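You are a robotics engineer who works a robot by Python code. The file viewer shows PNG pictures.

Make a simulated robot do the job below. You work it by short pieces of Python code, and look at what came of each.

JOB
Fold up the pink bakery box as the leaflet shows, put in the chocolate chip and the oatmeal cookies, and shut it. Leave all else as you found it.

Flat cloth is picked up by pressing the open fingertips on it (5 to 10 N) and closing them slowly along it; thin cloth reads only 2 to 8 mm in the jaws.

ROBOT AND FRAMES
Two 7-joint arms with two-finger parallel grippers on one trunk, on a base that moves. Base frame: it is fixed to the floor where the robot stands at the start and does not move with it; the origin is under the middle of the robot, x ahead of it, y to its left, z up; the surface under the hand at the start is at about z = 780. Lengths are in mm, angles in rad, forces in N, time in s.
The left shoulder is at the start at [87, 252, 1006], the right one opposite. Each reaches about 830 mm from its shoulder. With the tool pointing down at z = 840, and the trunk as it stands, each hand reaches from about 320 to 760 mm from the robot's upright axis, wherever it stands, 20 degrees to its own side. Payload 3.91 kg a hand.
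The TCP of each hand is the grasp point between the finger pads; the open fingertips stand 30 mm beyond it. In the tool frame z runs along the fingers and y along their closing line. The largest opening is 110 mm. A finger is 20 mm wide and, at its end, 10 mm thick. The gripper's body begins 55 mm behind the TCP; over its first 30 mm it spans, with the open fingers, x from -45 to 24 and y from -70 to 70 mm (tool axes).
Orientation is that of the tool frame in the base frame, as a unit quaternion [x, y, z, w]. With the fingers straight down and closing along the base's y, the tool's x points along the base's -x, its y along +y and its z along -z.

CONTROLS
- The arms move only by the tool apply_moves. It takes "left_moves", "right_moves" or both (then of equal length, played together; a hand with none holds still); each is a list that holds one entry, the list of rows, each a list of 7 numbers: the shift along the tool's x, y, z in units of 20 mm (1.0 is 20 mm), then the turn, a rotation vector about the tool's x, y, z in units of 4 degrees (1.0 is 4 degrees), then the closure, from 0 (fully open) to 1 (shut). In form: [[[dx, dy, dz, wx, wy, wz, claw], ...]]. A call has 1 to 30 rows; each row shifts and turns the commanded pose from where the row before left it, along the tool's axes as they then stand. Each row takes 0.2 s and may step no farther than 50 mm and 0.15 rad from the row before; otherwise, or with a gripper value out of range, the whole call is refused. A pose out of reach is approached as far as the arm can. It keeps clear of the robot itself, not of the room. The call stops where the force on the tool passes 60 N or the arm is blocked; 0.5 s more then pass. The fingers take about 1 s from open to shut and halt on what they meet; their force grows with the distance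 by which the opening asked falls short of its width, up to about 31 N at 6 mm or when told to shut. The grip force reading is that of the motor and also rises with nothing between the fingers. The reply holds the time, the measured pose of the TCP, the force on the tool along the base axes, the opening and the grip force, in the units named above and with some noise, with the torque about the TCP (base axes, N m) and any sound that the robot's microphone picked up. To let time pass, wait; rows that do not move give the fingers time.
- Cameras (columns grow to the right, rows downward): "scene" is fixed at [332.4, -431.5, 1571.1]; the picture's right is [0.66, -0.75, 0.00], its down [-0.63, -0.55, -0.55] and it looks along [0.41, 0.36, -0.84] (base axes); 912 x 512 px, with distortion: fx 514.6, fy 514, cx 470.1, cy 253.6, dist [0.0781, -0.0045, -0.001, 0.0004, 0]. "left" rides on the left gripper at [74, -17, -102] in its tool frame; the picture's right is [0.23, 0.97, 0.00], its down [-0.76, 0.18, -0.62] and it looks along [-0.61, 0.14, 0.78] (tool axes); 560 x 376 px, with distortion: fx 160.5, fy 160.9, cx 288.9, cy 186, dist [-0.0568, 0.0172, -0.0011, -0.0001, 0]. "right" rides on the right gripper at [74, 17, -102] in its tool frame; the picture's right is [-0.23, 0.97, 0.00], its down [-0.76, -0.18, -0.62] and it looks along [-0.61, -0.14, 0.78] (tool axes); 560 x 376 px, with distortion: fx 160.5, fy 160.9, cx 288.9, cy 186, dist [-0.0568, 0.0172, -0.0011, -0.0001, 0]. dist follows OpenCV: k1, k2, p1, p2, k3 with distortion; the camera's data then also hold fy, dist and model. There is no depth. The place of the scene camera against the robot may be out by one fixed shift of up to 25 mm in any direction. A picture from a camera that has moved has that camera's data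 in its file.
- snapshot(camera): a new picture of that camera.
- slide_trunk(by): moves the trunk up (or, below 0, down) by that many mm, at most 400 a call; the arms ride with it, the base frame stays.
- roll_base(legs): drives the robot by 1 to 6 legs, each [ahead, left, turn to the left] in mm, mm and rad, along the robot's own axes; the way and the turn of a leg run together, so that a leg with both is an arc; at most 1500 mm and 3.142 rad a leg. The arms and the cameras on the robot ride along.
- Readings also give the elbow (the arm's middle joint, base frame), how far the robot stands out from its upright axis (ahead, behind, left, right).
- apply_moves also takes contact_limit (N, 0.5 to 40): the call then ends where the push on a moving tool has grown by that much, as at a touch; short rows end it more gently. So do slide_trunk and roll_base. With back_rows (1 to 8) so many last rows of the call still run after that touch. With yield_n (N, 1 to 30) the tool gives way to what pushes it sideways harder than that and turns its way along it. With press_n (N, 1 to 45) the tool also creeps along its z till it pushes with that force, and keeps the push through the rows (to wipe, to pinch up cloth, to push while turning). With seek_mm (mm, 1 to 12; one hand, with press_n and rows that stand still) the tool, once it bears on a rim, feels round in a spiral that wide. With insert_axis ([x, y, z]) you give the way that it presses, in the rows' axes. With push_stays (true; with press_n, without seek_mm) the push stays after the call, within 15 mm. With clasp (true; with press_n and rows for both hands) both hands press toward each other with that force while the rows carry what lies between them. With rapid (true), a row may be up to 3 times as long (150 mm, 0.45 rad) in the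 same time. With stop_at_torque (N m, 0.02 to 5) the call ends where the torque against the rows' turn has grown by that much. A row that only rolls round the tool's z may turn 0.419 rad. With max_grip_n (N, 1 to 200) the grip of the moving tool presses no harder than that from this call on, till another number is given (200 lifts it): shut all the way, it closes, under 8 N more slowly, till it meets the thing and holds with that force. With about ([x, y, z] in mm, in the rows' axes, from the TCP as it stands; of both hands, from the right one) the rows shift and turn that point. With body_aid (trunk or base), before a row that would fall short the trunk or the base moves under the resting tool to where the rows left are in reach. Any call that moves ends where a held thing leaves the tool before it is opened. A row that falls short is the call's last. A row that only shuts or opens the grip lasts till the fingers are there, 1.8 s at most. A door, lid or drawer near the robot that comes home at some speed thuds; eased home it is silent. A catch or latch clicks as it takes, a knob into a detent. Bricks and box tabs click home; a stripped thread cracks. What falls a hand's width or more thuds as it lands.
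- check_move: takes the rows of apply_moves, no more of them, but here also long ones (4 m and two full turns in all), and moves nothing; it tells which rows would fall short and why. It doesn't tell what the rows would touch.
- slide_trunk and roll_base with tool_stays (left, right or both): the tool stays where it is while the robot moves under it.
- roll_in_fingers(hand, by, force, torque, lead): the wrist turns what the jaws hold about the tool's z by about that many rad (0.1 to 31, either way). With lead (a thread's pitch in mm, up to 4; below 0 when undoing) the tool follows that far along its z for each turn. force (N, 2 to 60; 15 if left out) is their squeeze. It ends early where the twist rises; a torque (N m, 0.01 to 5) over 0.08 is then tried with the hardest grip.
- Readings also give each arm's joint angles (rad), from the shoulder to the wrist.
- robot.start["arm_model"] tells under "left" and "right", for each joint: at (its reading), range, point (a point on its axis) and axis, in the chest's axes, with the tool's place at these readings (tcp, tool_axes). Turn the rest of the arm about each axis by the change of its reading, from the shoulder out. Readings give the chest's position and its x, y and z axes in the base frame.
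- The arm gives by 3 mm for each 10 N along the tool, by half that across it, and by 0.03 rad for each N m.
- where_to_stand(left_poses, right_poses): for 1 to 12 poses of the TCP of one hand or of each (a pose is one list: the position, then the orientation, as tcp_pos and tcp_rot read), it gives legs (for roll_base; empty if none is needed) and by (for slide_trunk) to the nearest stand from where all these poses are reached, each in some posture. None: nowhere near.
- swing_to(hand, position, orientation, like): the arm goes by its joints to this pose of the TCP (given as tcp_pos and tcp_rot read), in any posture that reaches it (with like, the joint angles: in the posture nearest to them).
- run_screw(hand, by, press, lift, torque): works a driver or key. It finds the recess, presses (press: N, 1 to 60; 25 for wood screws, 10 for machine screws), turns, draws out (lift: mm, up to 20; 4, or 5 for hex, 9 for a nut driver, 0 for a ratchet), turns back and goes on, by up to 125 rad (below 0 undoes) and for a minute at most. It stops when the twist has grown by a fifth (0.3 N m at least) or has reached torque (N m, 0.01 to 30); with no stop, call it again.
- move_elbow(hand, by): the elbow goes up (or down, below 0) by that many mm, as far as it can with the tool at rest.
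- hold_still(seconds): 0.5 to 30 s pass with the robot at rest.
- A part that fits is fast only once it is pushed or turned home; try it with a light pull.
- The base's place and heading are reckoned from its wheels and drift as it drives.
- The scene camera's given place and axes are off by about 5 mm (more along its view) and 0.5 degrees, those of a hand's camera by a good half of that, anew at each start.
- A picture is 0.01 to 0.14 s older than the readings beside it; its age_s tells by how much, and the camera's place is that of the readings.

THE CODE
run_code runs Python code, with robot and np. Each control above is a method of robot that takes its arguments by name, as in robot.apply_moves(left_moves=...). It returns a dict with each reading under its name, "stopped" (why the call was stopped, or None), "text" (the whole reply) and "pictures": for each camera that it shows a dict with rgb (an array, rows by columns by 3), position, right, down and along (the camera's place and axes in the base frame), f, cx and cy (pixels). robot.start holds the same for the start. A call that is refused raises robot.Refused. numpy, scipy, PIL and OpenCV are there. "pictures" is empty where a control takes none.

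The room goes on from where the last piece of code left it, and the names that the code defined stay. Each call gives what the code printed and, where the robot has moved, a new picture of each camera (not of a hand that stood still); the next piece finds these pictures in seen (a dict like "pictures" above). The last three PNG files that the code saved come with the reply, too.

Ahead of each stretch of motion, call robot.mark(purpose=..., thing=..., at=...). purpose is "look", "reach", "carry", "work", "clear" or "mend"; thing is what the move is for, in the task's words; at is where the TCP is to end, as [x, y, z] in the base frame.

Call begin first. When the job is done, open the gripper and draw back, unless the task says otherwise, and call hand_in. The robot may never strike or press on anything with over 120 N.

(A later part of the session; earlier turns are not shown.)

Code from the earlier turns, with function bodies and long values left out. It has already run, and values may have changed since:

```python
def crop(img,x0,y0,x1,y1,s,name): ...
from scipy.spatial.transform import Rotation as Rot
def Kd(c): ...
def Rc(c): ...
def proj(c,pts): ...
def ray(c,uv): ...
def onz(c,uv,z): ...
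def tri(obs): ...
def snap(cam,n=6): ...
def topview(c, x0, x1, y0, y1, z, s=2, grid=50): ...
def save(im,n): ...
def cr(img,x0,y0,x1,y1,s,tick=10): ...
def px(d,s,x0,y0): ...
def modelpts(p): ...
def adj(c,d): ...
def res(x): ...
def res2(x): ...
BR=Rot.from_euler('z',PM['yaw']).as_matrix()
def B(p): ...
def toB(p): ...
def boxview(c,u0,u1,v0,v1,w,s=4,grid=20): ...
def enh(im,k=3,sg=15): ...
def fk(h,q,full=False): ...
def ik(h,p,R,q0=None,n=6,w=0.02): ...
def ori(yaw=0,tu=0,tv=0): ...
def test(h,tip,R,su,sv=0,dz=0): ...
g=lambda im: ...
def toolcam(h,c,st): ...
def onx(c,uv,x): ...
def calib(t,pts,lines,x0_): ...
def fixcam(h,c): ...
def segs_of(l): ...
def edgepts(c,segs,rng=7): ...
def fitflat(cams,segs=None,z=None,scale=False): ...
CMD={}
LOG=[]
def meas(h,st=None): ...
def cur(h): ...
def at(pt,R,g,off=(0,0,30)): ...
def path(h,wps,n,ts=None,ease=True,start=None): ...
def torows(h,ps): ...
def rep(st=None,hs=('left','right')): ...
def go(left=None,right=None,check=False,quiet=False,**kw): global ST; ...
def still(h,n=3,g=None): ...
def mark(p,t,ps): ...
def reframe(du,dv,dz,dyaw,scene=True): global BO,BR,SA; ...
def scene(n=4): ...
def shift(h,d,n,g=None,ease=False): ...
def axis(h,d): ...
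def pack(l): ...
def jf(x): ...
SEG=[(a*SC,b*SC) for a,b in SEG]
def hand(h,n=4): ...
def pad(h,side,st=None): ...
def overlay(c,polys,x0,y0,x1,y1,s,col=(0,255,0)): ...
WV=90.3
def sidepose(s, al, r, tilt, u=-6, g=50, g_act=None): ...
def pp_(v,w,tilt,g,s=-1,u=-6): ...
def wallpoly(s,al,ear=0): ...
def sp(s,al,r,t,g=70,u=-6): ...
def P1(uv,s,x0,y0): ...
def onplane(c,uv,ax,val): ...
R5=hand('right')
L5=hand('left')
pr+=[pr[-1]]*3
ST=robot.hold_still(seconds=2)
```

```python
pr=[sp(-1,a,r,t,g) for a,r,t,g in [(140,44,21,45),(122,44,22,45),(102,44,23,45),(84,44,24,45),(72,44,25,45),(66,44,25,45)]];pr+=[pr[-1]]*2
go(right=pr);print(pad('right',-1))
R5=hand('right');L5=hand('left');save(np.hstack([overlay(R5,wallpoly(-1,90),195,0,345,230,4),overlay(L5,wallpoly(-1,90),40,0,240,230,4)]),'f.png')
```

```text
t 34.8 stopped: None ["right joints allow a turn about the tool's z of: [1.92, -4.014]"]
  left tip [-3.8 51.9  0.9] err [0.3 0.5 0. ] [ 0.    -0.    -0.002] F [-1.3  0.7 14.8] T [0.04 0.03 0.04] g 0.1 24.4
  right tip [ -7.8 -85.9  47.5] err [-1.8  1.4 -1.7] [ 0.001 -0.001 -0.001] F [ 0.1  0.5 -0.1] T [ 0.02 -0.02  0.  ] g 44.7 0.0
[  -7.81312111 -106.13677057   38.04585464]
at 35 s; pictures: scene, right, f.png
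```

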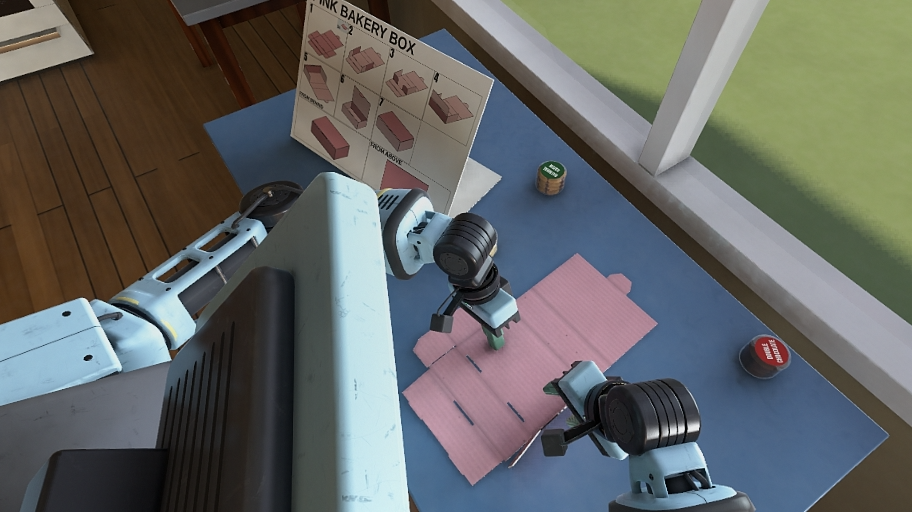

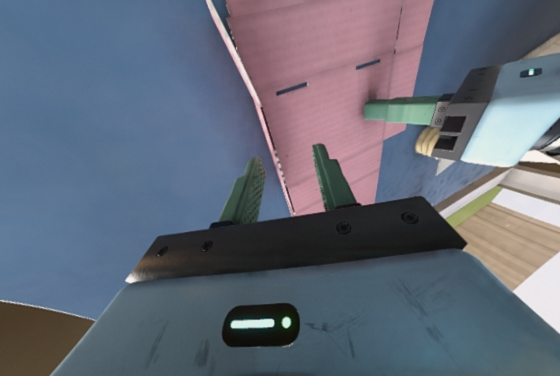

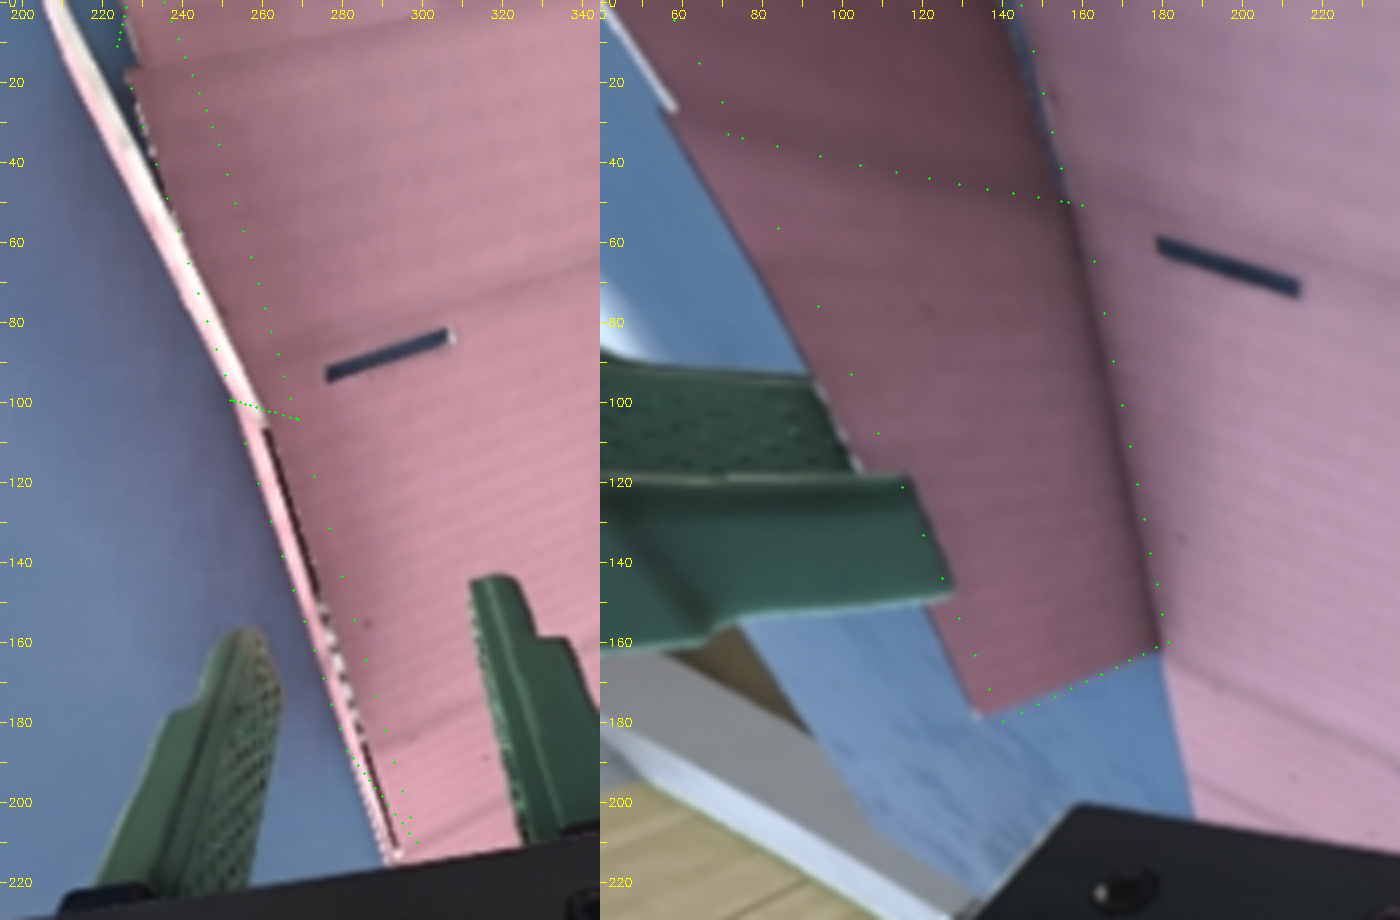

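```python
p,e=tri([(R5,P1((266,427),4,195,0)),(L5,P1((66,112),4,40,0))]);q=toB(p);print(q,e,np.degrees(np.arctan2(q[2]+.9,-q[1]-WV)))
CMD['right']=meas('right')
CMD['left']=(meas('left')[0]+[0,0,-4],meas('left')[1])
pr=path('right',[at([-6,-90,76],ori(0,0,23),40),at([-3,-56,72],ori(0,0,21),10),at([0,-45,45],ori(0,0,20),0),at([0,-45,8],ori(0,0,20),0)],12)
pl=path('left',[at([-4,58,18],ori(0,0,-17),12),pp_(146,16,5,70,s=1),pp_(148,5,2,70,s=1)],12)
mark('reach','pink bakery box: left side wall',pl)
go(pl,pr)
CMD['left']=meas('left')
pr=shift('right',[0,0,-3],1);pr+=[pr[-1]]*4
mark('work','pink bakery box: hold the base down',pr)
go(right=pr,press_n=15,push_stays=True,insert_axis=axis('right',[0,0,-1]))
R5=hand('right');L5=hand('left');save(overlay(L5,wallpoly(1,0),230,20,430,230,5),'f.png');print(pad('left',1))
SEGL=[s for s in SEG if min(s[0][1],s[1][1])>-93]
for c in (L5,R5,scene()): fitflat([c],SEGL)
```

```text
[-54.44725908 -96.7568822   52.25310796] [np.float64(0.3934700142784375), np.float64(0.3934700142784593)] 83.07381443432232
t 38.2 stopped: None ["left joints allow a turn about the tool's z of: [4.014, -1.92]", "right joints allow a turn about the tool's z of: [1.92, -4.014]"]
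  left tip [ -6.5 112.    4.4] err [-0.3 -0.6 -1.8] [0.002 0.006 0.007] F [-0.5  1.1 -0.4] T [-0.03  0.02  0.03] g 70.1 0.1
  right tip [  1.  -46.2   9. ] err [ 1.2 -1.2  1. ] [0.001 0.008 0.004] F [-0.7  0.2 -0.1] T [ 0.01 -0.04  0.01] g 0.3 24.3
t 39.4 stopped: None ["right joints allow a turn about the tool's z of: [1.92, -4.014]"]
  left tip [ -7.2 112.3   4.4] err [-0.8  0.3  0. ] [0. 0. 0.] F [0.  0.4 0. ] T [ 0.04 -0.    0.  ] g 70.1 0.0
  right tip [  0.1 -46.1   2.7] err [0. 0. 0.] [0. 0. 0.] F [-2.6  0.5 15. ] T [-0.02  0.08  0.  ] g 0.3 24.1
[ -7.49380827 147.34712176   3.26218951]
n [45] du dv dz dyaw sc off [ 2.6174  5.2293  1.2577 -0.0012 -0.      0.0129] rms 0.25
n [8] du dv dz dyaw sc off [-120.6008  120.5311  126.7849   -0.0161    0.       -0.    ] rms 0.0
n [113] du dv dz dyaw sc off [-0.1981  4.6357  0.5387 -0.0032 -0.      0.1025] rms 0.34
at 39 s; pictures: scene, right, left, f.png
```

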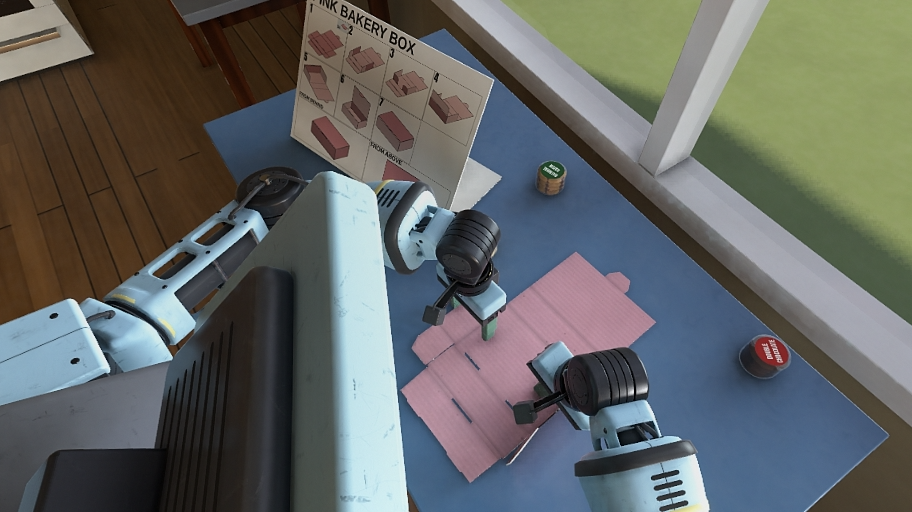

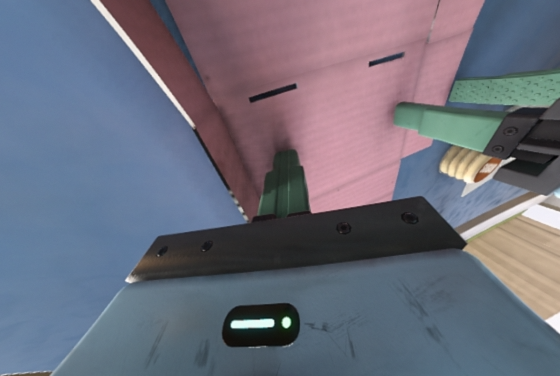

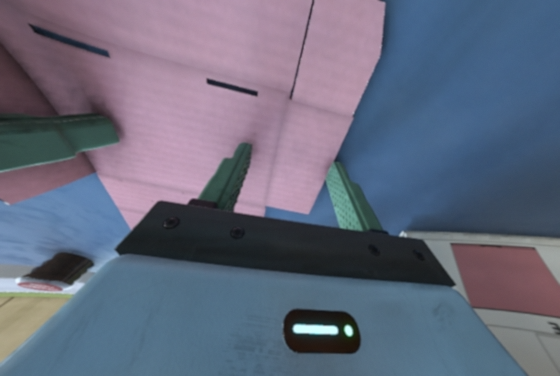

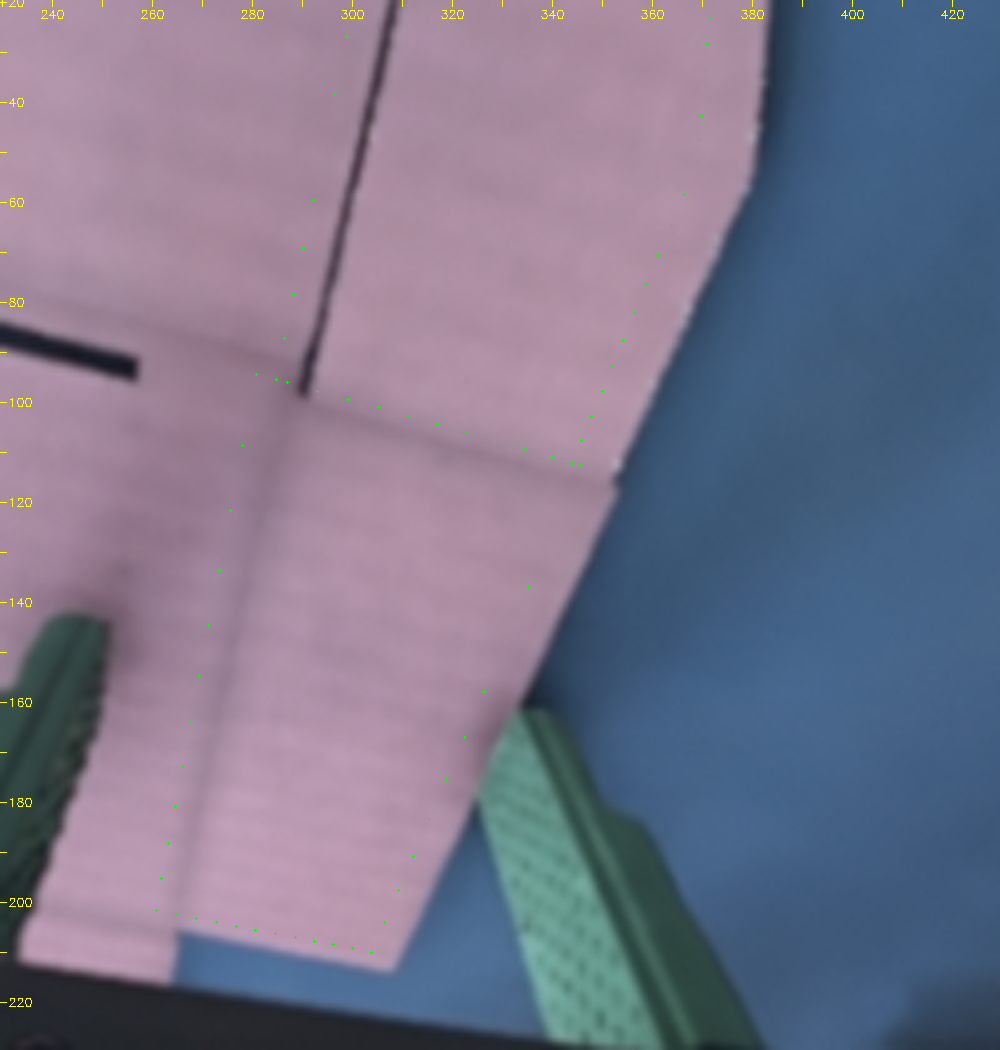

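```python
reframe(0.3,4.6,0,-0.003,scene=False)
pl=[pp_(v,w,2.5,70,s=1) for v,w in [(145,2.5),(146,-0.5),(145.5,-2.6),(143.5,-2.8),(141.5,-2.8),(140,-2.8),(138.8,-2.8)]];pl+=[pl[-1]]*2
mark('reach','pink bakery box: left side wall',pl)
go(left=pl);print(pad('left',1))
```

```text
t 41.3 stopped: None ["left joints allow a turn about the tool's z of: [4.014, -1.92]"]
  left tip [ -6.  108.7  -0.7] err [-0.   4.8  0.6] [ 0.02  -0.002 -0.002] F [-1.5  9.1  3.9] T [0.38 0.04 0.06] g 71.8 3.3
  right tip [  0.  -50.7   2.8] err [0.1 0.  0.1] [-0.002 -0.    -0.   ] F [-2.5 -1.6 14.8] T [-0.    0.07  0.01] g 0.3 24.4
[ -5.88395783 144.63012844  -1.56486263]
at 41 s; pictures: scene, left
```

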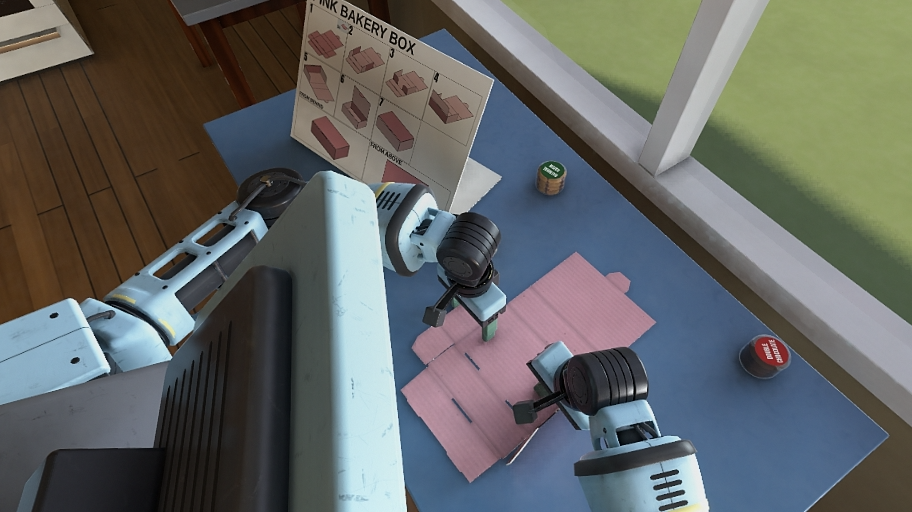

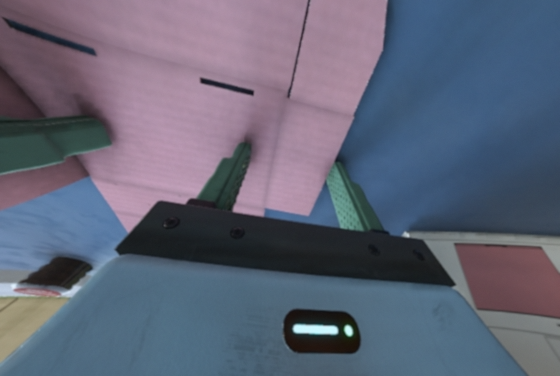

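```python
L5=hand('left');R5=hand('right');save(np.hstack([overlay(L5,wallpoly(1,0),300,135,370,205,10),overlay(R5,wallpoly(1,0),420,50,490,120,10)]),'f.png');fitflat([L5],SEGL)
```

```text
n [50] du dv dz dyaw sc off [ 1.5274  0.9912  0.8302  0.0038 -0.     -0.0249] rms 0.31
at 41 s; pictures: f.png
```

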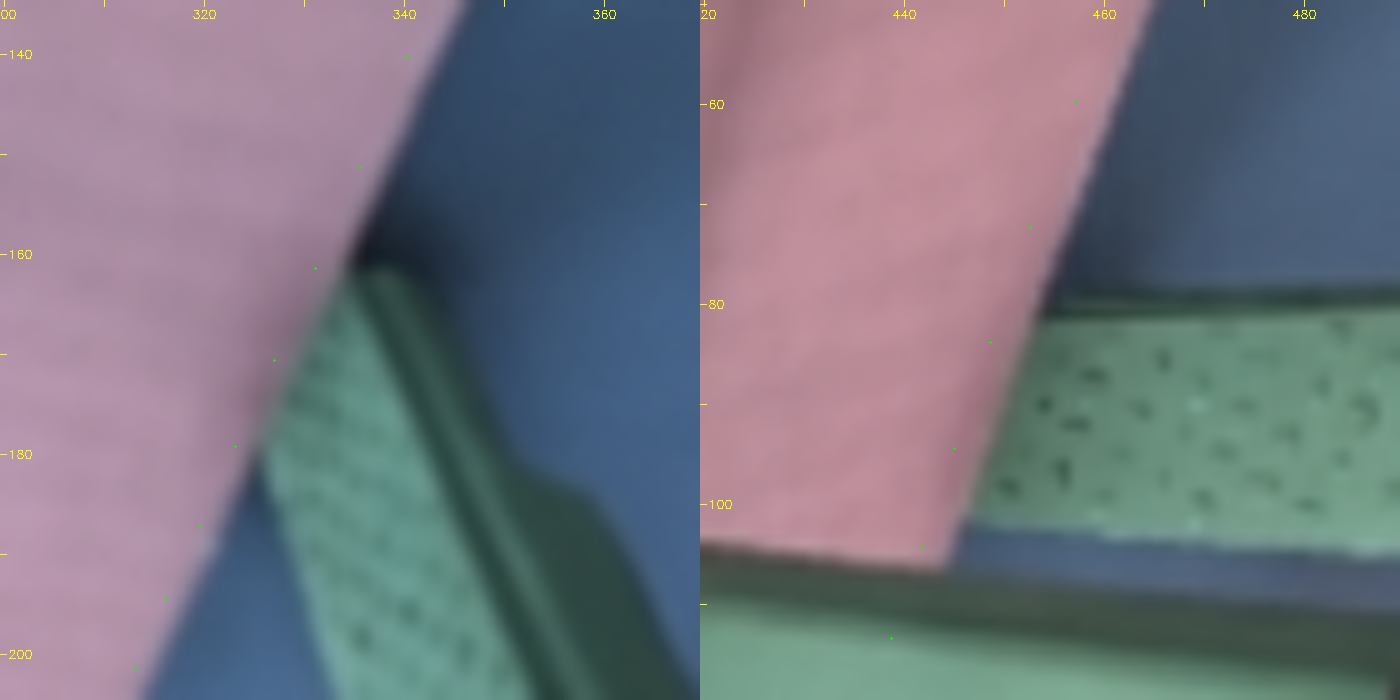

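```python
def spl(a,r,t,g=70):
    p,R,g=sp(1,a,r,t,g);return p+[0,1.6,-1.0],R,g
pl=[spl(*x) for x in [(0,47,2.5),(1.5,47.1,2.6),(3.5,47.2,3),(6,47.3,3.5),(9,47.3,4.3),(13,47.3,5.5),(18,47.3,7.5)]]
mark('work','pink bakery box: fold up the left side wall',pl)
go(left=pl);print(pad('left',1))
if (np.array(ST['left_force'])@BR)[1]>2.5:
    pl=[spl(*x) for x in [(23,47.2,9.5),(29,47.1,12),(36,47,15),(43,47,18),(50,46.5,20),(58,45.5,22),(68,44.5,23,64),(80,43.5,24,57),(94,43,25,50),(108,43,25,45),(122,43,24,45),(132,43,23,45)]]
    mark('work','pink bakery box: fold up the left side wall',pl)
    go(left=pl);print(pad('left',1))
```

```text
t 43.8 stopped: None ["left joints allow a turn about the tool's z of: [4.014, -1.92]"]
  left tip [ -5.2 103.   16.8] err [ 0.7  1.1 -0.7] [ 0.005 -0.003 -0.004] F [-0.5 -0.3  0.2] T [ 0.02 -0.01 -0.02] g 70.4 0.0
  right tip [  0.1 -52.5   1.5] err [ 0.1 -1.8 -1.2] [-0.002 -0.002 -0.   ] F [-2.1 -3.4 15.5] T [-0.07  0.09  0.04] g 0.3 24.0
[ -5.04053122 137.88295284  12.38844257]
at 44 s; pictures: scene, left
```

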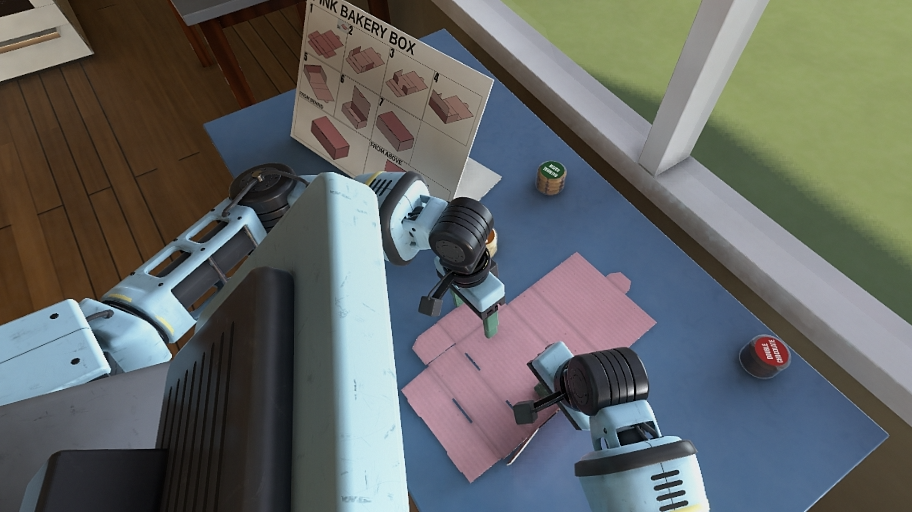

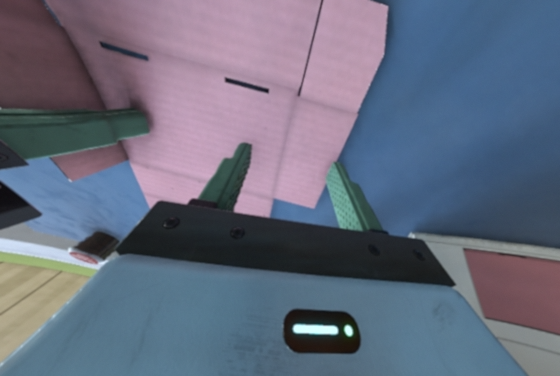

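```python
L6=hand('left');R6=hand('right');save(np.hstack([overlay(L6,wallpoly(1,0),260,90,380,220,6),overlay(R6,wallpoly(1,0),380,20,500,150,6)]),'f.png');fitflat([L6],SEGL);fitflat([scene()],SEGL)
d=np.clip(128+3*(R6['rgb'].astype(int)-R5['rgb']),0,255).astype(np.uint8);save(cr(d,80,0,560,240,3),'d.png')
for s_ in LOG[-4:]: print(s_['chest position'],s_['robot x, y, heading'],s_['left_joint angles'])
```

```text
n [52] du dv dz dyaw sc off [ 1.473   0.8154  1.4438  0.0029 -0.     -0.0207] rms 0.36
n [126] du dv dz dyaw sc off [ 0.2364 -0.5641 -0.0003 -0.0015 -0.      0.2394] rms 0.38
[144.3, -208.9, 1018.3] [76.8, -196.9, -0.164] [2.002, 0.485, -1.319, 1.651, 1.436, -1.717, 1.14]
[144.7, -210.1, 1018.3] [76.8, -196.9, -0.164] [2.002, 0.487, -1.319, 1.649, 1.436, -1.717, 1.14]
[143.4, -209.0, 1017.7] [76.8, -196.9, -0.164] [1.995, 0.482, -1.325, 1.646, 1.419, -1.716, 1.126]
[143.8, -210.4, 1017.7] [76.8, -196.9, -0.164] [2.002, 0.518, -1.286, 1.663, 1.482, -1.66, 1.11]
at 44 s; pictures: f.png, d.png
```

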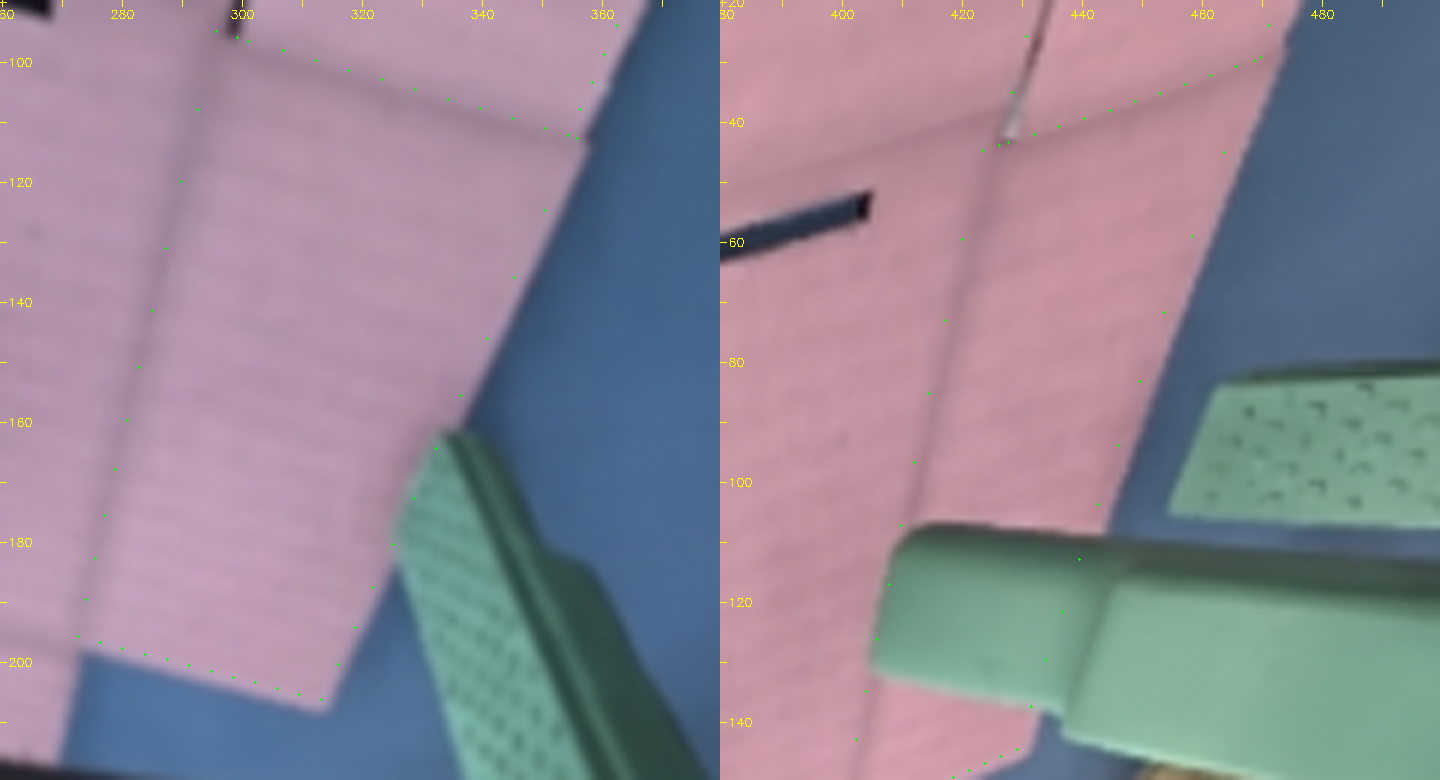

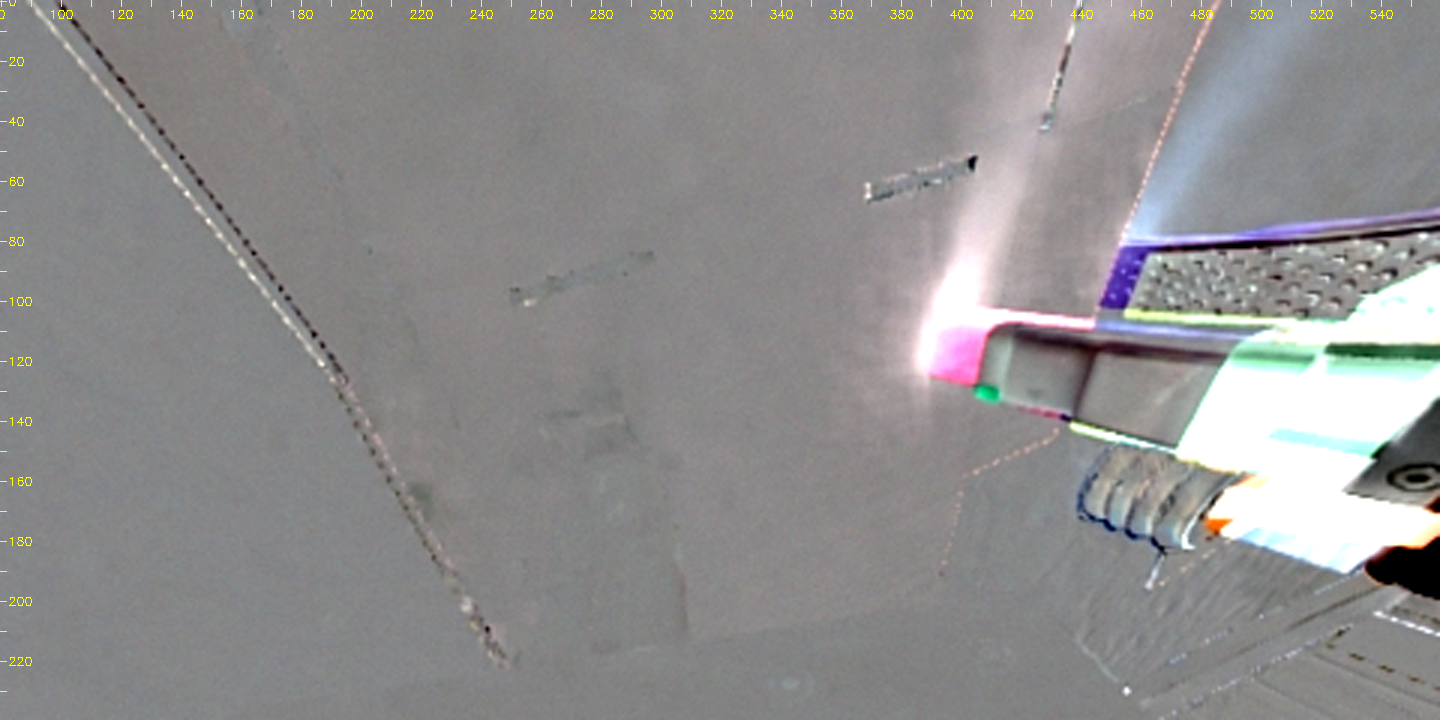

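```python
pl=[pp_(v,w,t,70,s=1) for v,w,t in [(140,10,6),(144,5,3.5),(145.3,0.5,2.3),(145,-2.2,2),(143.6,-2.6,2),(142,-2.6,2),(140.3,-2.6,2)]];pl+=[pl[-1]]*2
mark('mend','pink bakery box: catch the left side wall edge again',pl)
go(left=pl);print(pad('left',1))
pl=[pp_(v,w,t,70,s=1) for v,w,t in [(140.3,-1.7,2),(140.2,-0.7,2),(140.1,0.5,2),(140,2,2.2),(139.8,3.8,2.6)]];pl+=[pl[-1]]*2
mark('work','pink bakery box: fold up the left side wall',pl)
go(left=pl);print(pad('left',1))
L6=hand('left');R6=hand('right');save(np.hstack([overlay(L6,wallpoly(1,0),260,90,380,220,6),overlay(R6,wallpoly(1,0),380,20,500,150,6)]),'f.png')
```

```text
t 45.7 stopped: None ["left joints allow a turn about the tool's z of: [4.014, -1.92]"]
  left tip [ -6.3 108.6  -0.9] err [-0.4  3.4  0.5] [ 0.013 -0.004 -0.002] F [-1.2  7.   4.6] T [0.11 0.04 0.02] g 70.9 1.4
  right tip [  0.2 -52.5   1.5] err [ 0.2 -1.7 -1.1] [-0.004 -0.002 -0.   ] F [-1.6 -3.2 15.2] T [-0.08  0.08 -0.01] g 0.3 24.6
[ -6.2074668  144.08257418  -1.67885976]
t 47.2 stopped: None ["left joints allow a turn about the tool's z of: [4.014, -1.92]"]
  left tip [ -4.7 108.1   3.7] err [ 1.3  3.3 -1.7] [ 0.015 -0.001 -0.002] F [0.1 6.3 0.6] T [0.21 0.   0.02] g 71.2 2.5
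  right tip [  0.3 -52.6   1.4] err [ 0.3 -1.9 -1.2] [-0.004 -0.002 -0.002] F [-2.2 -4.1 14.8] T [-0.12  0.08 -0.02] g 0.3 24.2
[ -4.6319507  143.6458624    2.62846349]
at 47 s; pictures: scene, left, f.png
```

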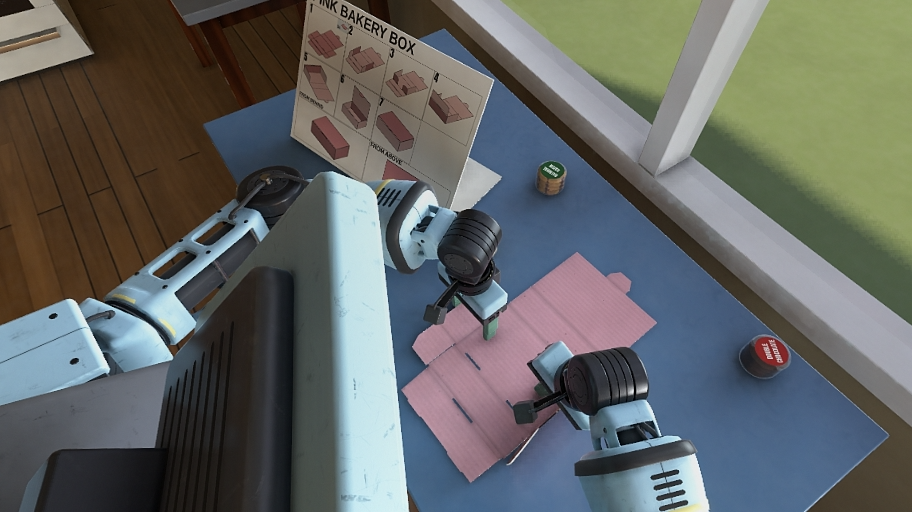

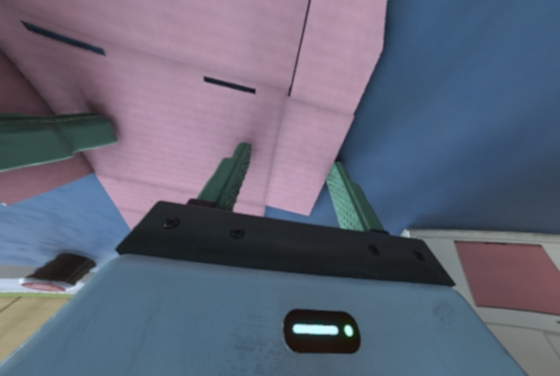

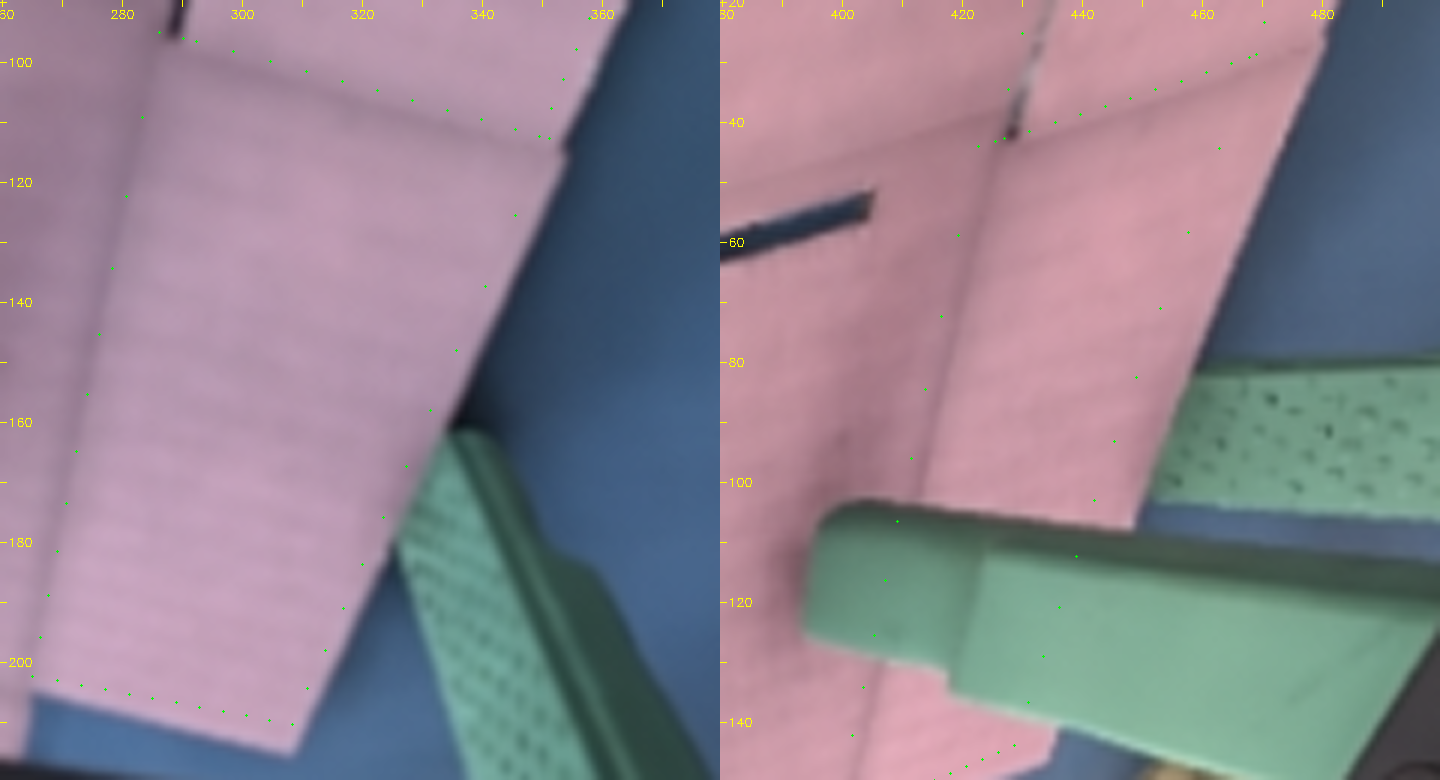

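```python
pl=[spl(*x) for x in [(9.5,48.2,3.4),(13.5,48.2,5),(18.5,48.1,7),(24,48,9.5),(30,47.9,12),(36,47.8,15),(43,47.5,18),(50,47,20),(58,46,22)]]
mark('work','pink bakery box: fold up the left side wall',pl)
go(left=pl);print(pad('left',1))
```

```text
t 49.4 stopped: None ["left joints allow a turn about the tool's z of: [4.014, -1.92]"]
  left tip [-5.1 83.2 48.8] err [ 0.9 -0.3 -1.7] [ 0.004 -0.003 -0.008] F [ 0.3 -0.1 -0.1] T [ 0.   -0.01 -0.01] g 70.3 0.0
  right tip [  0.4 -52.6   1.5] err [ 0.4 -1.9 -1.2] [-0.002 -0.002 -0.   ] F [-2.4 -3.4 14.5] T [-0.06  0.05  0.03] g 0.3 24.2
[ -4.82807914 115.8298429   35.79646607]
at 49 s; pictures: scene, left
```

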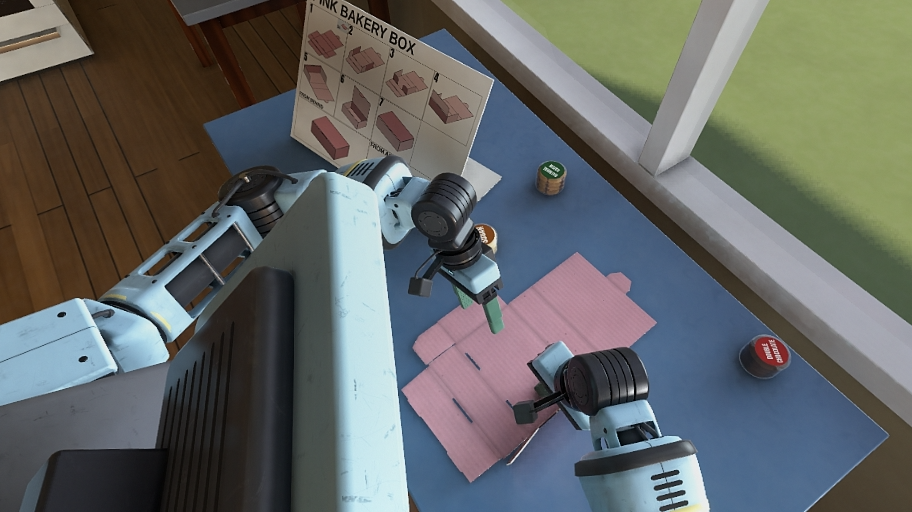

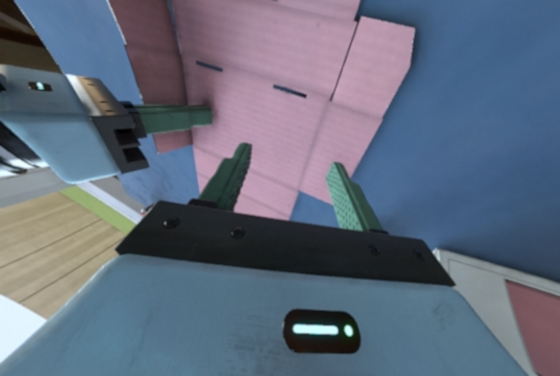

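```python
L7=hand('left');R7=hand('right')
save(np.hstack([overlay(c,wallpoly(1,0),400,10,500,170,5) for c in (R5,R6,R7)]),'f.png')
def edgecol(c,row,x0,x1):
    r=c['rgb'][row-1:row+2,x0:x1,0].astype(float).mean(0);th=(r[:3].mean()+r[-3:].mean())/2;k=np.argmax(r<th);return x0+k-1+(r[k-1]-th)/(r[k-1]-r[k])
for c in (R5,R6,R7):
    x=edgecol(c,45,450,500);print(x,onplane(R7,[(x,45)],1,141.5))
save(overlay(L7,wallpoly(-1,80),80,0,280,200,5),'g.png')
```

```text
466.491452991453 [[-43.72686472 141.5          2.91111781]]
472.51591760299624 [[-42.89910303 141.5          7.44457064]]
467.0 [[-43.65641008 141.5          3.30306137]]
at 49 s; pictures: f.png, g.png
```

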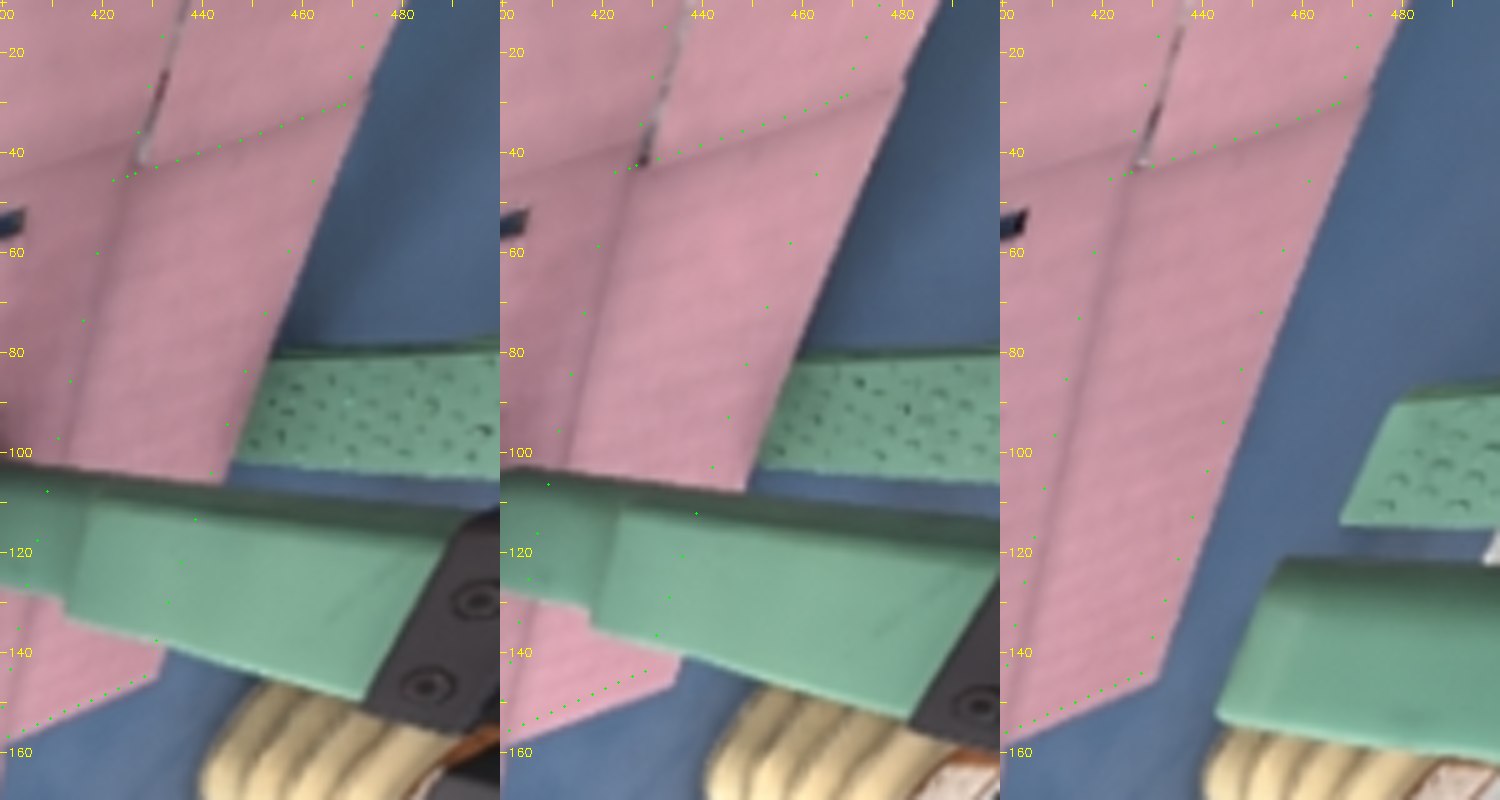

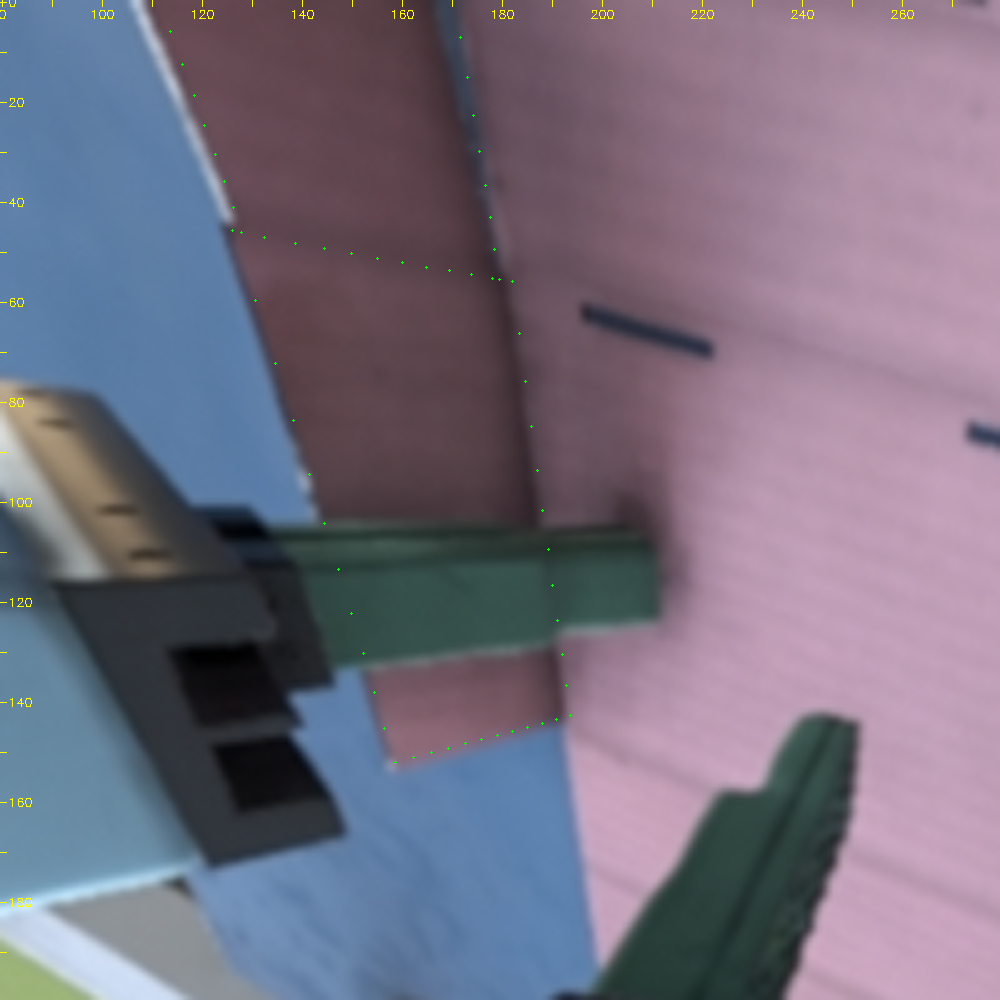

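```python
def ori2(yaw,pitch,tilt): return (Rot.from_euler('z',yaw,degrees=True)*Rot.from_euler('x',tilt,degrees=True)*Rot.from_euler('y',-pitch,degrees=True)*Rot.from_quat([0,1,0,0])).as_matrix()
def pc(v,w,yaw,pitch,tilt,g=70): return at([3,v,w],ori2(yaw,pitch,-tilt),g,(-9.3,(g+1)/2,30))
pl=path('left',[pc(140,14,-2,0,7),pc(145.6,1,-3,0,2.4)],6)+[pc(v,w,-3,0,2.2) for v,w in [(145.2,-2.2),(143.6,-2.6),(142,-2.6),(140.6,-2.6),(140.6,-2.6)]]
mark('mend','pink bakery box: catch the left side wall edge again',pl)
go(left=pl);print(pad('left',1))
pl=[pc(v,w,-3,p,2.2) for v,w,p in [(140.6,-1.7,0),(140.6,-0.7,0.3),(140.5,0.5,1.5),(140.4,1.8,4),(140.3,3.1,7.5),(140.2,4.3,11),(140.1,5.2,14)]];pl+=[pl[-1]]*2
mark('work','pink bakery box: fold up the left side wall',pl)
go(left=pl);print(pad('left',1))
L7=hand('left');R7=hand('right');x=edgecol(R7,45,450,500);print(x,onplane(R7,[(x,45)],1,141.5))
save(np.hstack([cr(L7['rgb'],290,130,370,210,8),cr(R7['rgb'],420,50,500,130,8)]),'f.png')
```

```text
t 51.7 stopped: None ["left joints allow a turn about the tool's z of: [4.014, -1.92]"]
  left tip [ -7.9 109.5  -0.8] err [0.2 3.4 0.4] [ 0.016 -0.001 -0.006] F [-3.4  6.7  4.1] T [0.22 0.14 0.04] g 71.0 1.6
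  right tip [  0.4 -52.5   1.5] err [ 0.4 -1.8 -1.1] [-0.004 -0.004 -0.001] F [-1.3 -4.6 14.5] T [-0.1   0.04  0.01] g 0.3 24.3
[ -5.81821912 144.9362393   -1.59104343]
t 53.6 stopped: None ["left joints allow a turn about the tool's z of: [4.189, -1.92]"]
  left tip [ -7.7 108.7   3.6] err [ 0.1  3.5 -0.7] [ 0.009 -0.002 -0.005] F [-0.5  5.6 -0.5] T [0.15 0.02 0.02] g 71.3 1.9
  right tip [  0.6 -52.6   1.4] err [ 0.6 -1.8 -1.2] [-0.004 -0.004 -0.001] F [-0.8 -3.9 14.5] T [-0.12  0.05 -0.02] g 0.3 24.3
[ -5.64624439 144.31321162   2.55196961]
469.69845857418113 [[-43.04335352 141.5          5.1210836 ]]
at 54 s; pictures: scene, left, f.png
```

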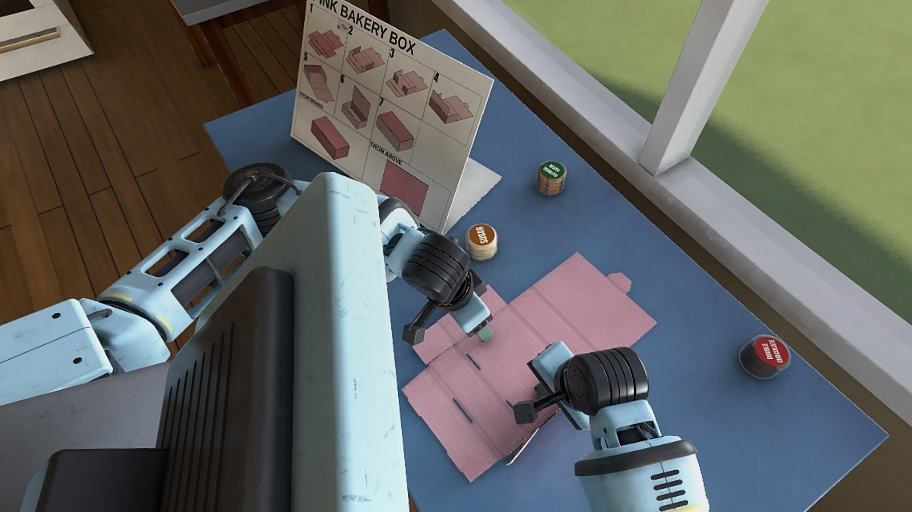

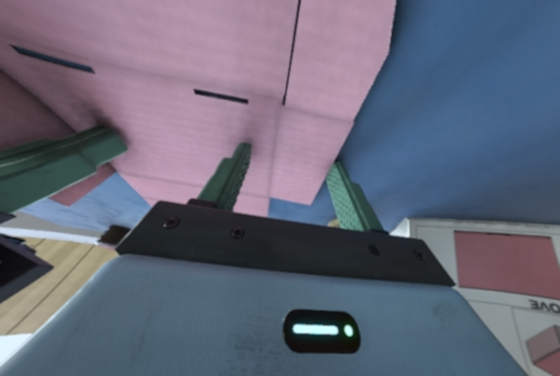

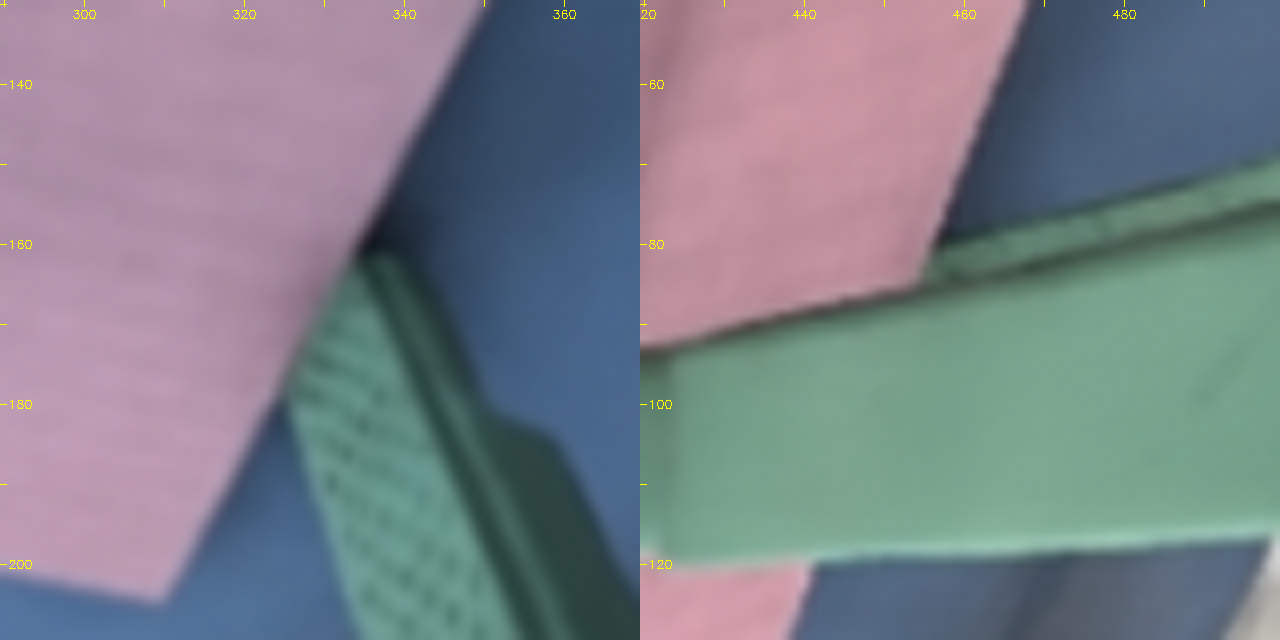

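```python
def pc2(v,w,yaw,pitch,tilt,g=70): return at([-15,v,w],ori2(yaw,pitch,-tilt),g,(9.3,(g+1)/2,30))
c=cur('left');print(c[0]+c[1]@[9.3,35.5,30])
def corners(h,s):
    p,R=meas(h);return [toB(p+R@[x,s*ST[h+'_gripper_width']/2,30]).round(1) for x in (9.3,-9.3)]
print(corners('left',1))
pl=[pc2(*x) for x in [(141.1,1.3,-1,14,2.3),(141.3,2.3,1,13.5,2.5),(141.4,3.5,2.2,11,2.8),(141.3,4.8,2.2,7,3.1),(141.1,6,2.2,2.5,3.4),(141,7,2.2,-2,3.7),(140.8,8,2,-6,4),(140.7,8.6,1.5,-9,4)]];pl+=[pl[-1]]*2
go(left=pl);print(corners('left',1))
L7=hand('left');R7=hand('right');x=edgecol(R7,45,450,500);print(x,onplane(R7,[(x,45)],1,141))
save(np.hstack([cr(L7['rgb'],290,130,370,210,8),cr(R7['rgb'],420,50,500,130,8)]),'f.png')
```

```text
[-15.03180731 140.87203449   0.70356943]
[array([-14.7, 144.8,   0.3]), array([  3.4, 143.9,   4.8])]
t 55.7 stopped: None ["left joints allow a turn about the tool's z of: [4.014, -1.92]"]
  left tip [ -5.  105.6   8.4] err [-0.1  0.  -1.2] [ 0.004 -0.001 -0.007] F [ 0.  -0.2  0.3] T [ 0.   -0.01 -0.02] g 70.3 0.1
  right tip [  0.7 -52.5   1.5] err [ 0.6 -1.8 -1.2] [-0.001 -0.006 -0.001] F [-0.7 -2.1 15.1] T [-0.07  0.06  0.01] g 0.3 24.3
[array([-14.8, 140.6,   7.5]), array([  3.6, 140.8,   4.7])]
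466.8296296296296 [[-43.53615468 141.           3.6141011 ]]
at 56 s; pictures: scene, left, f.png
```

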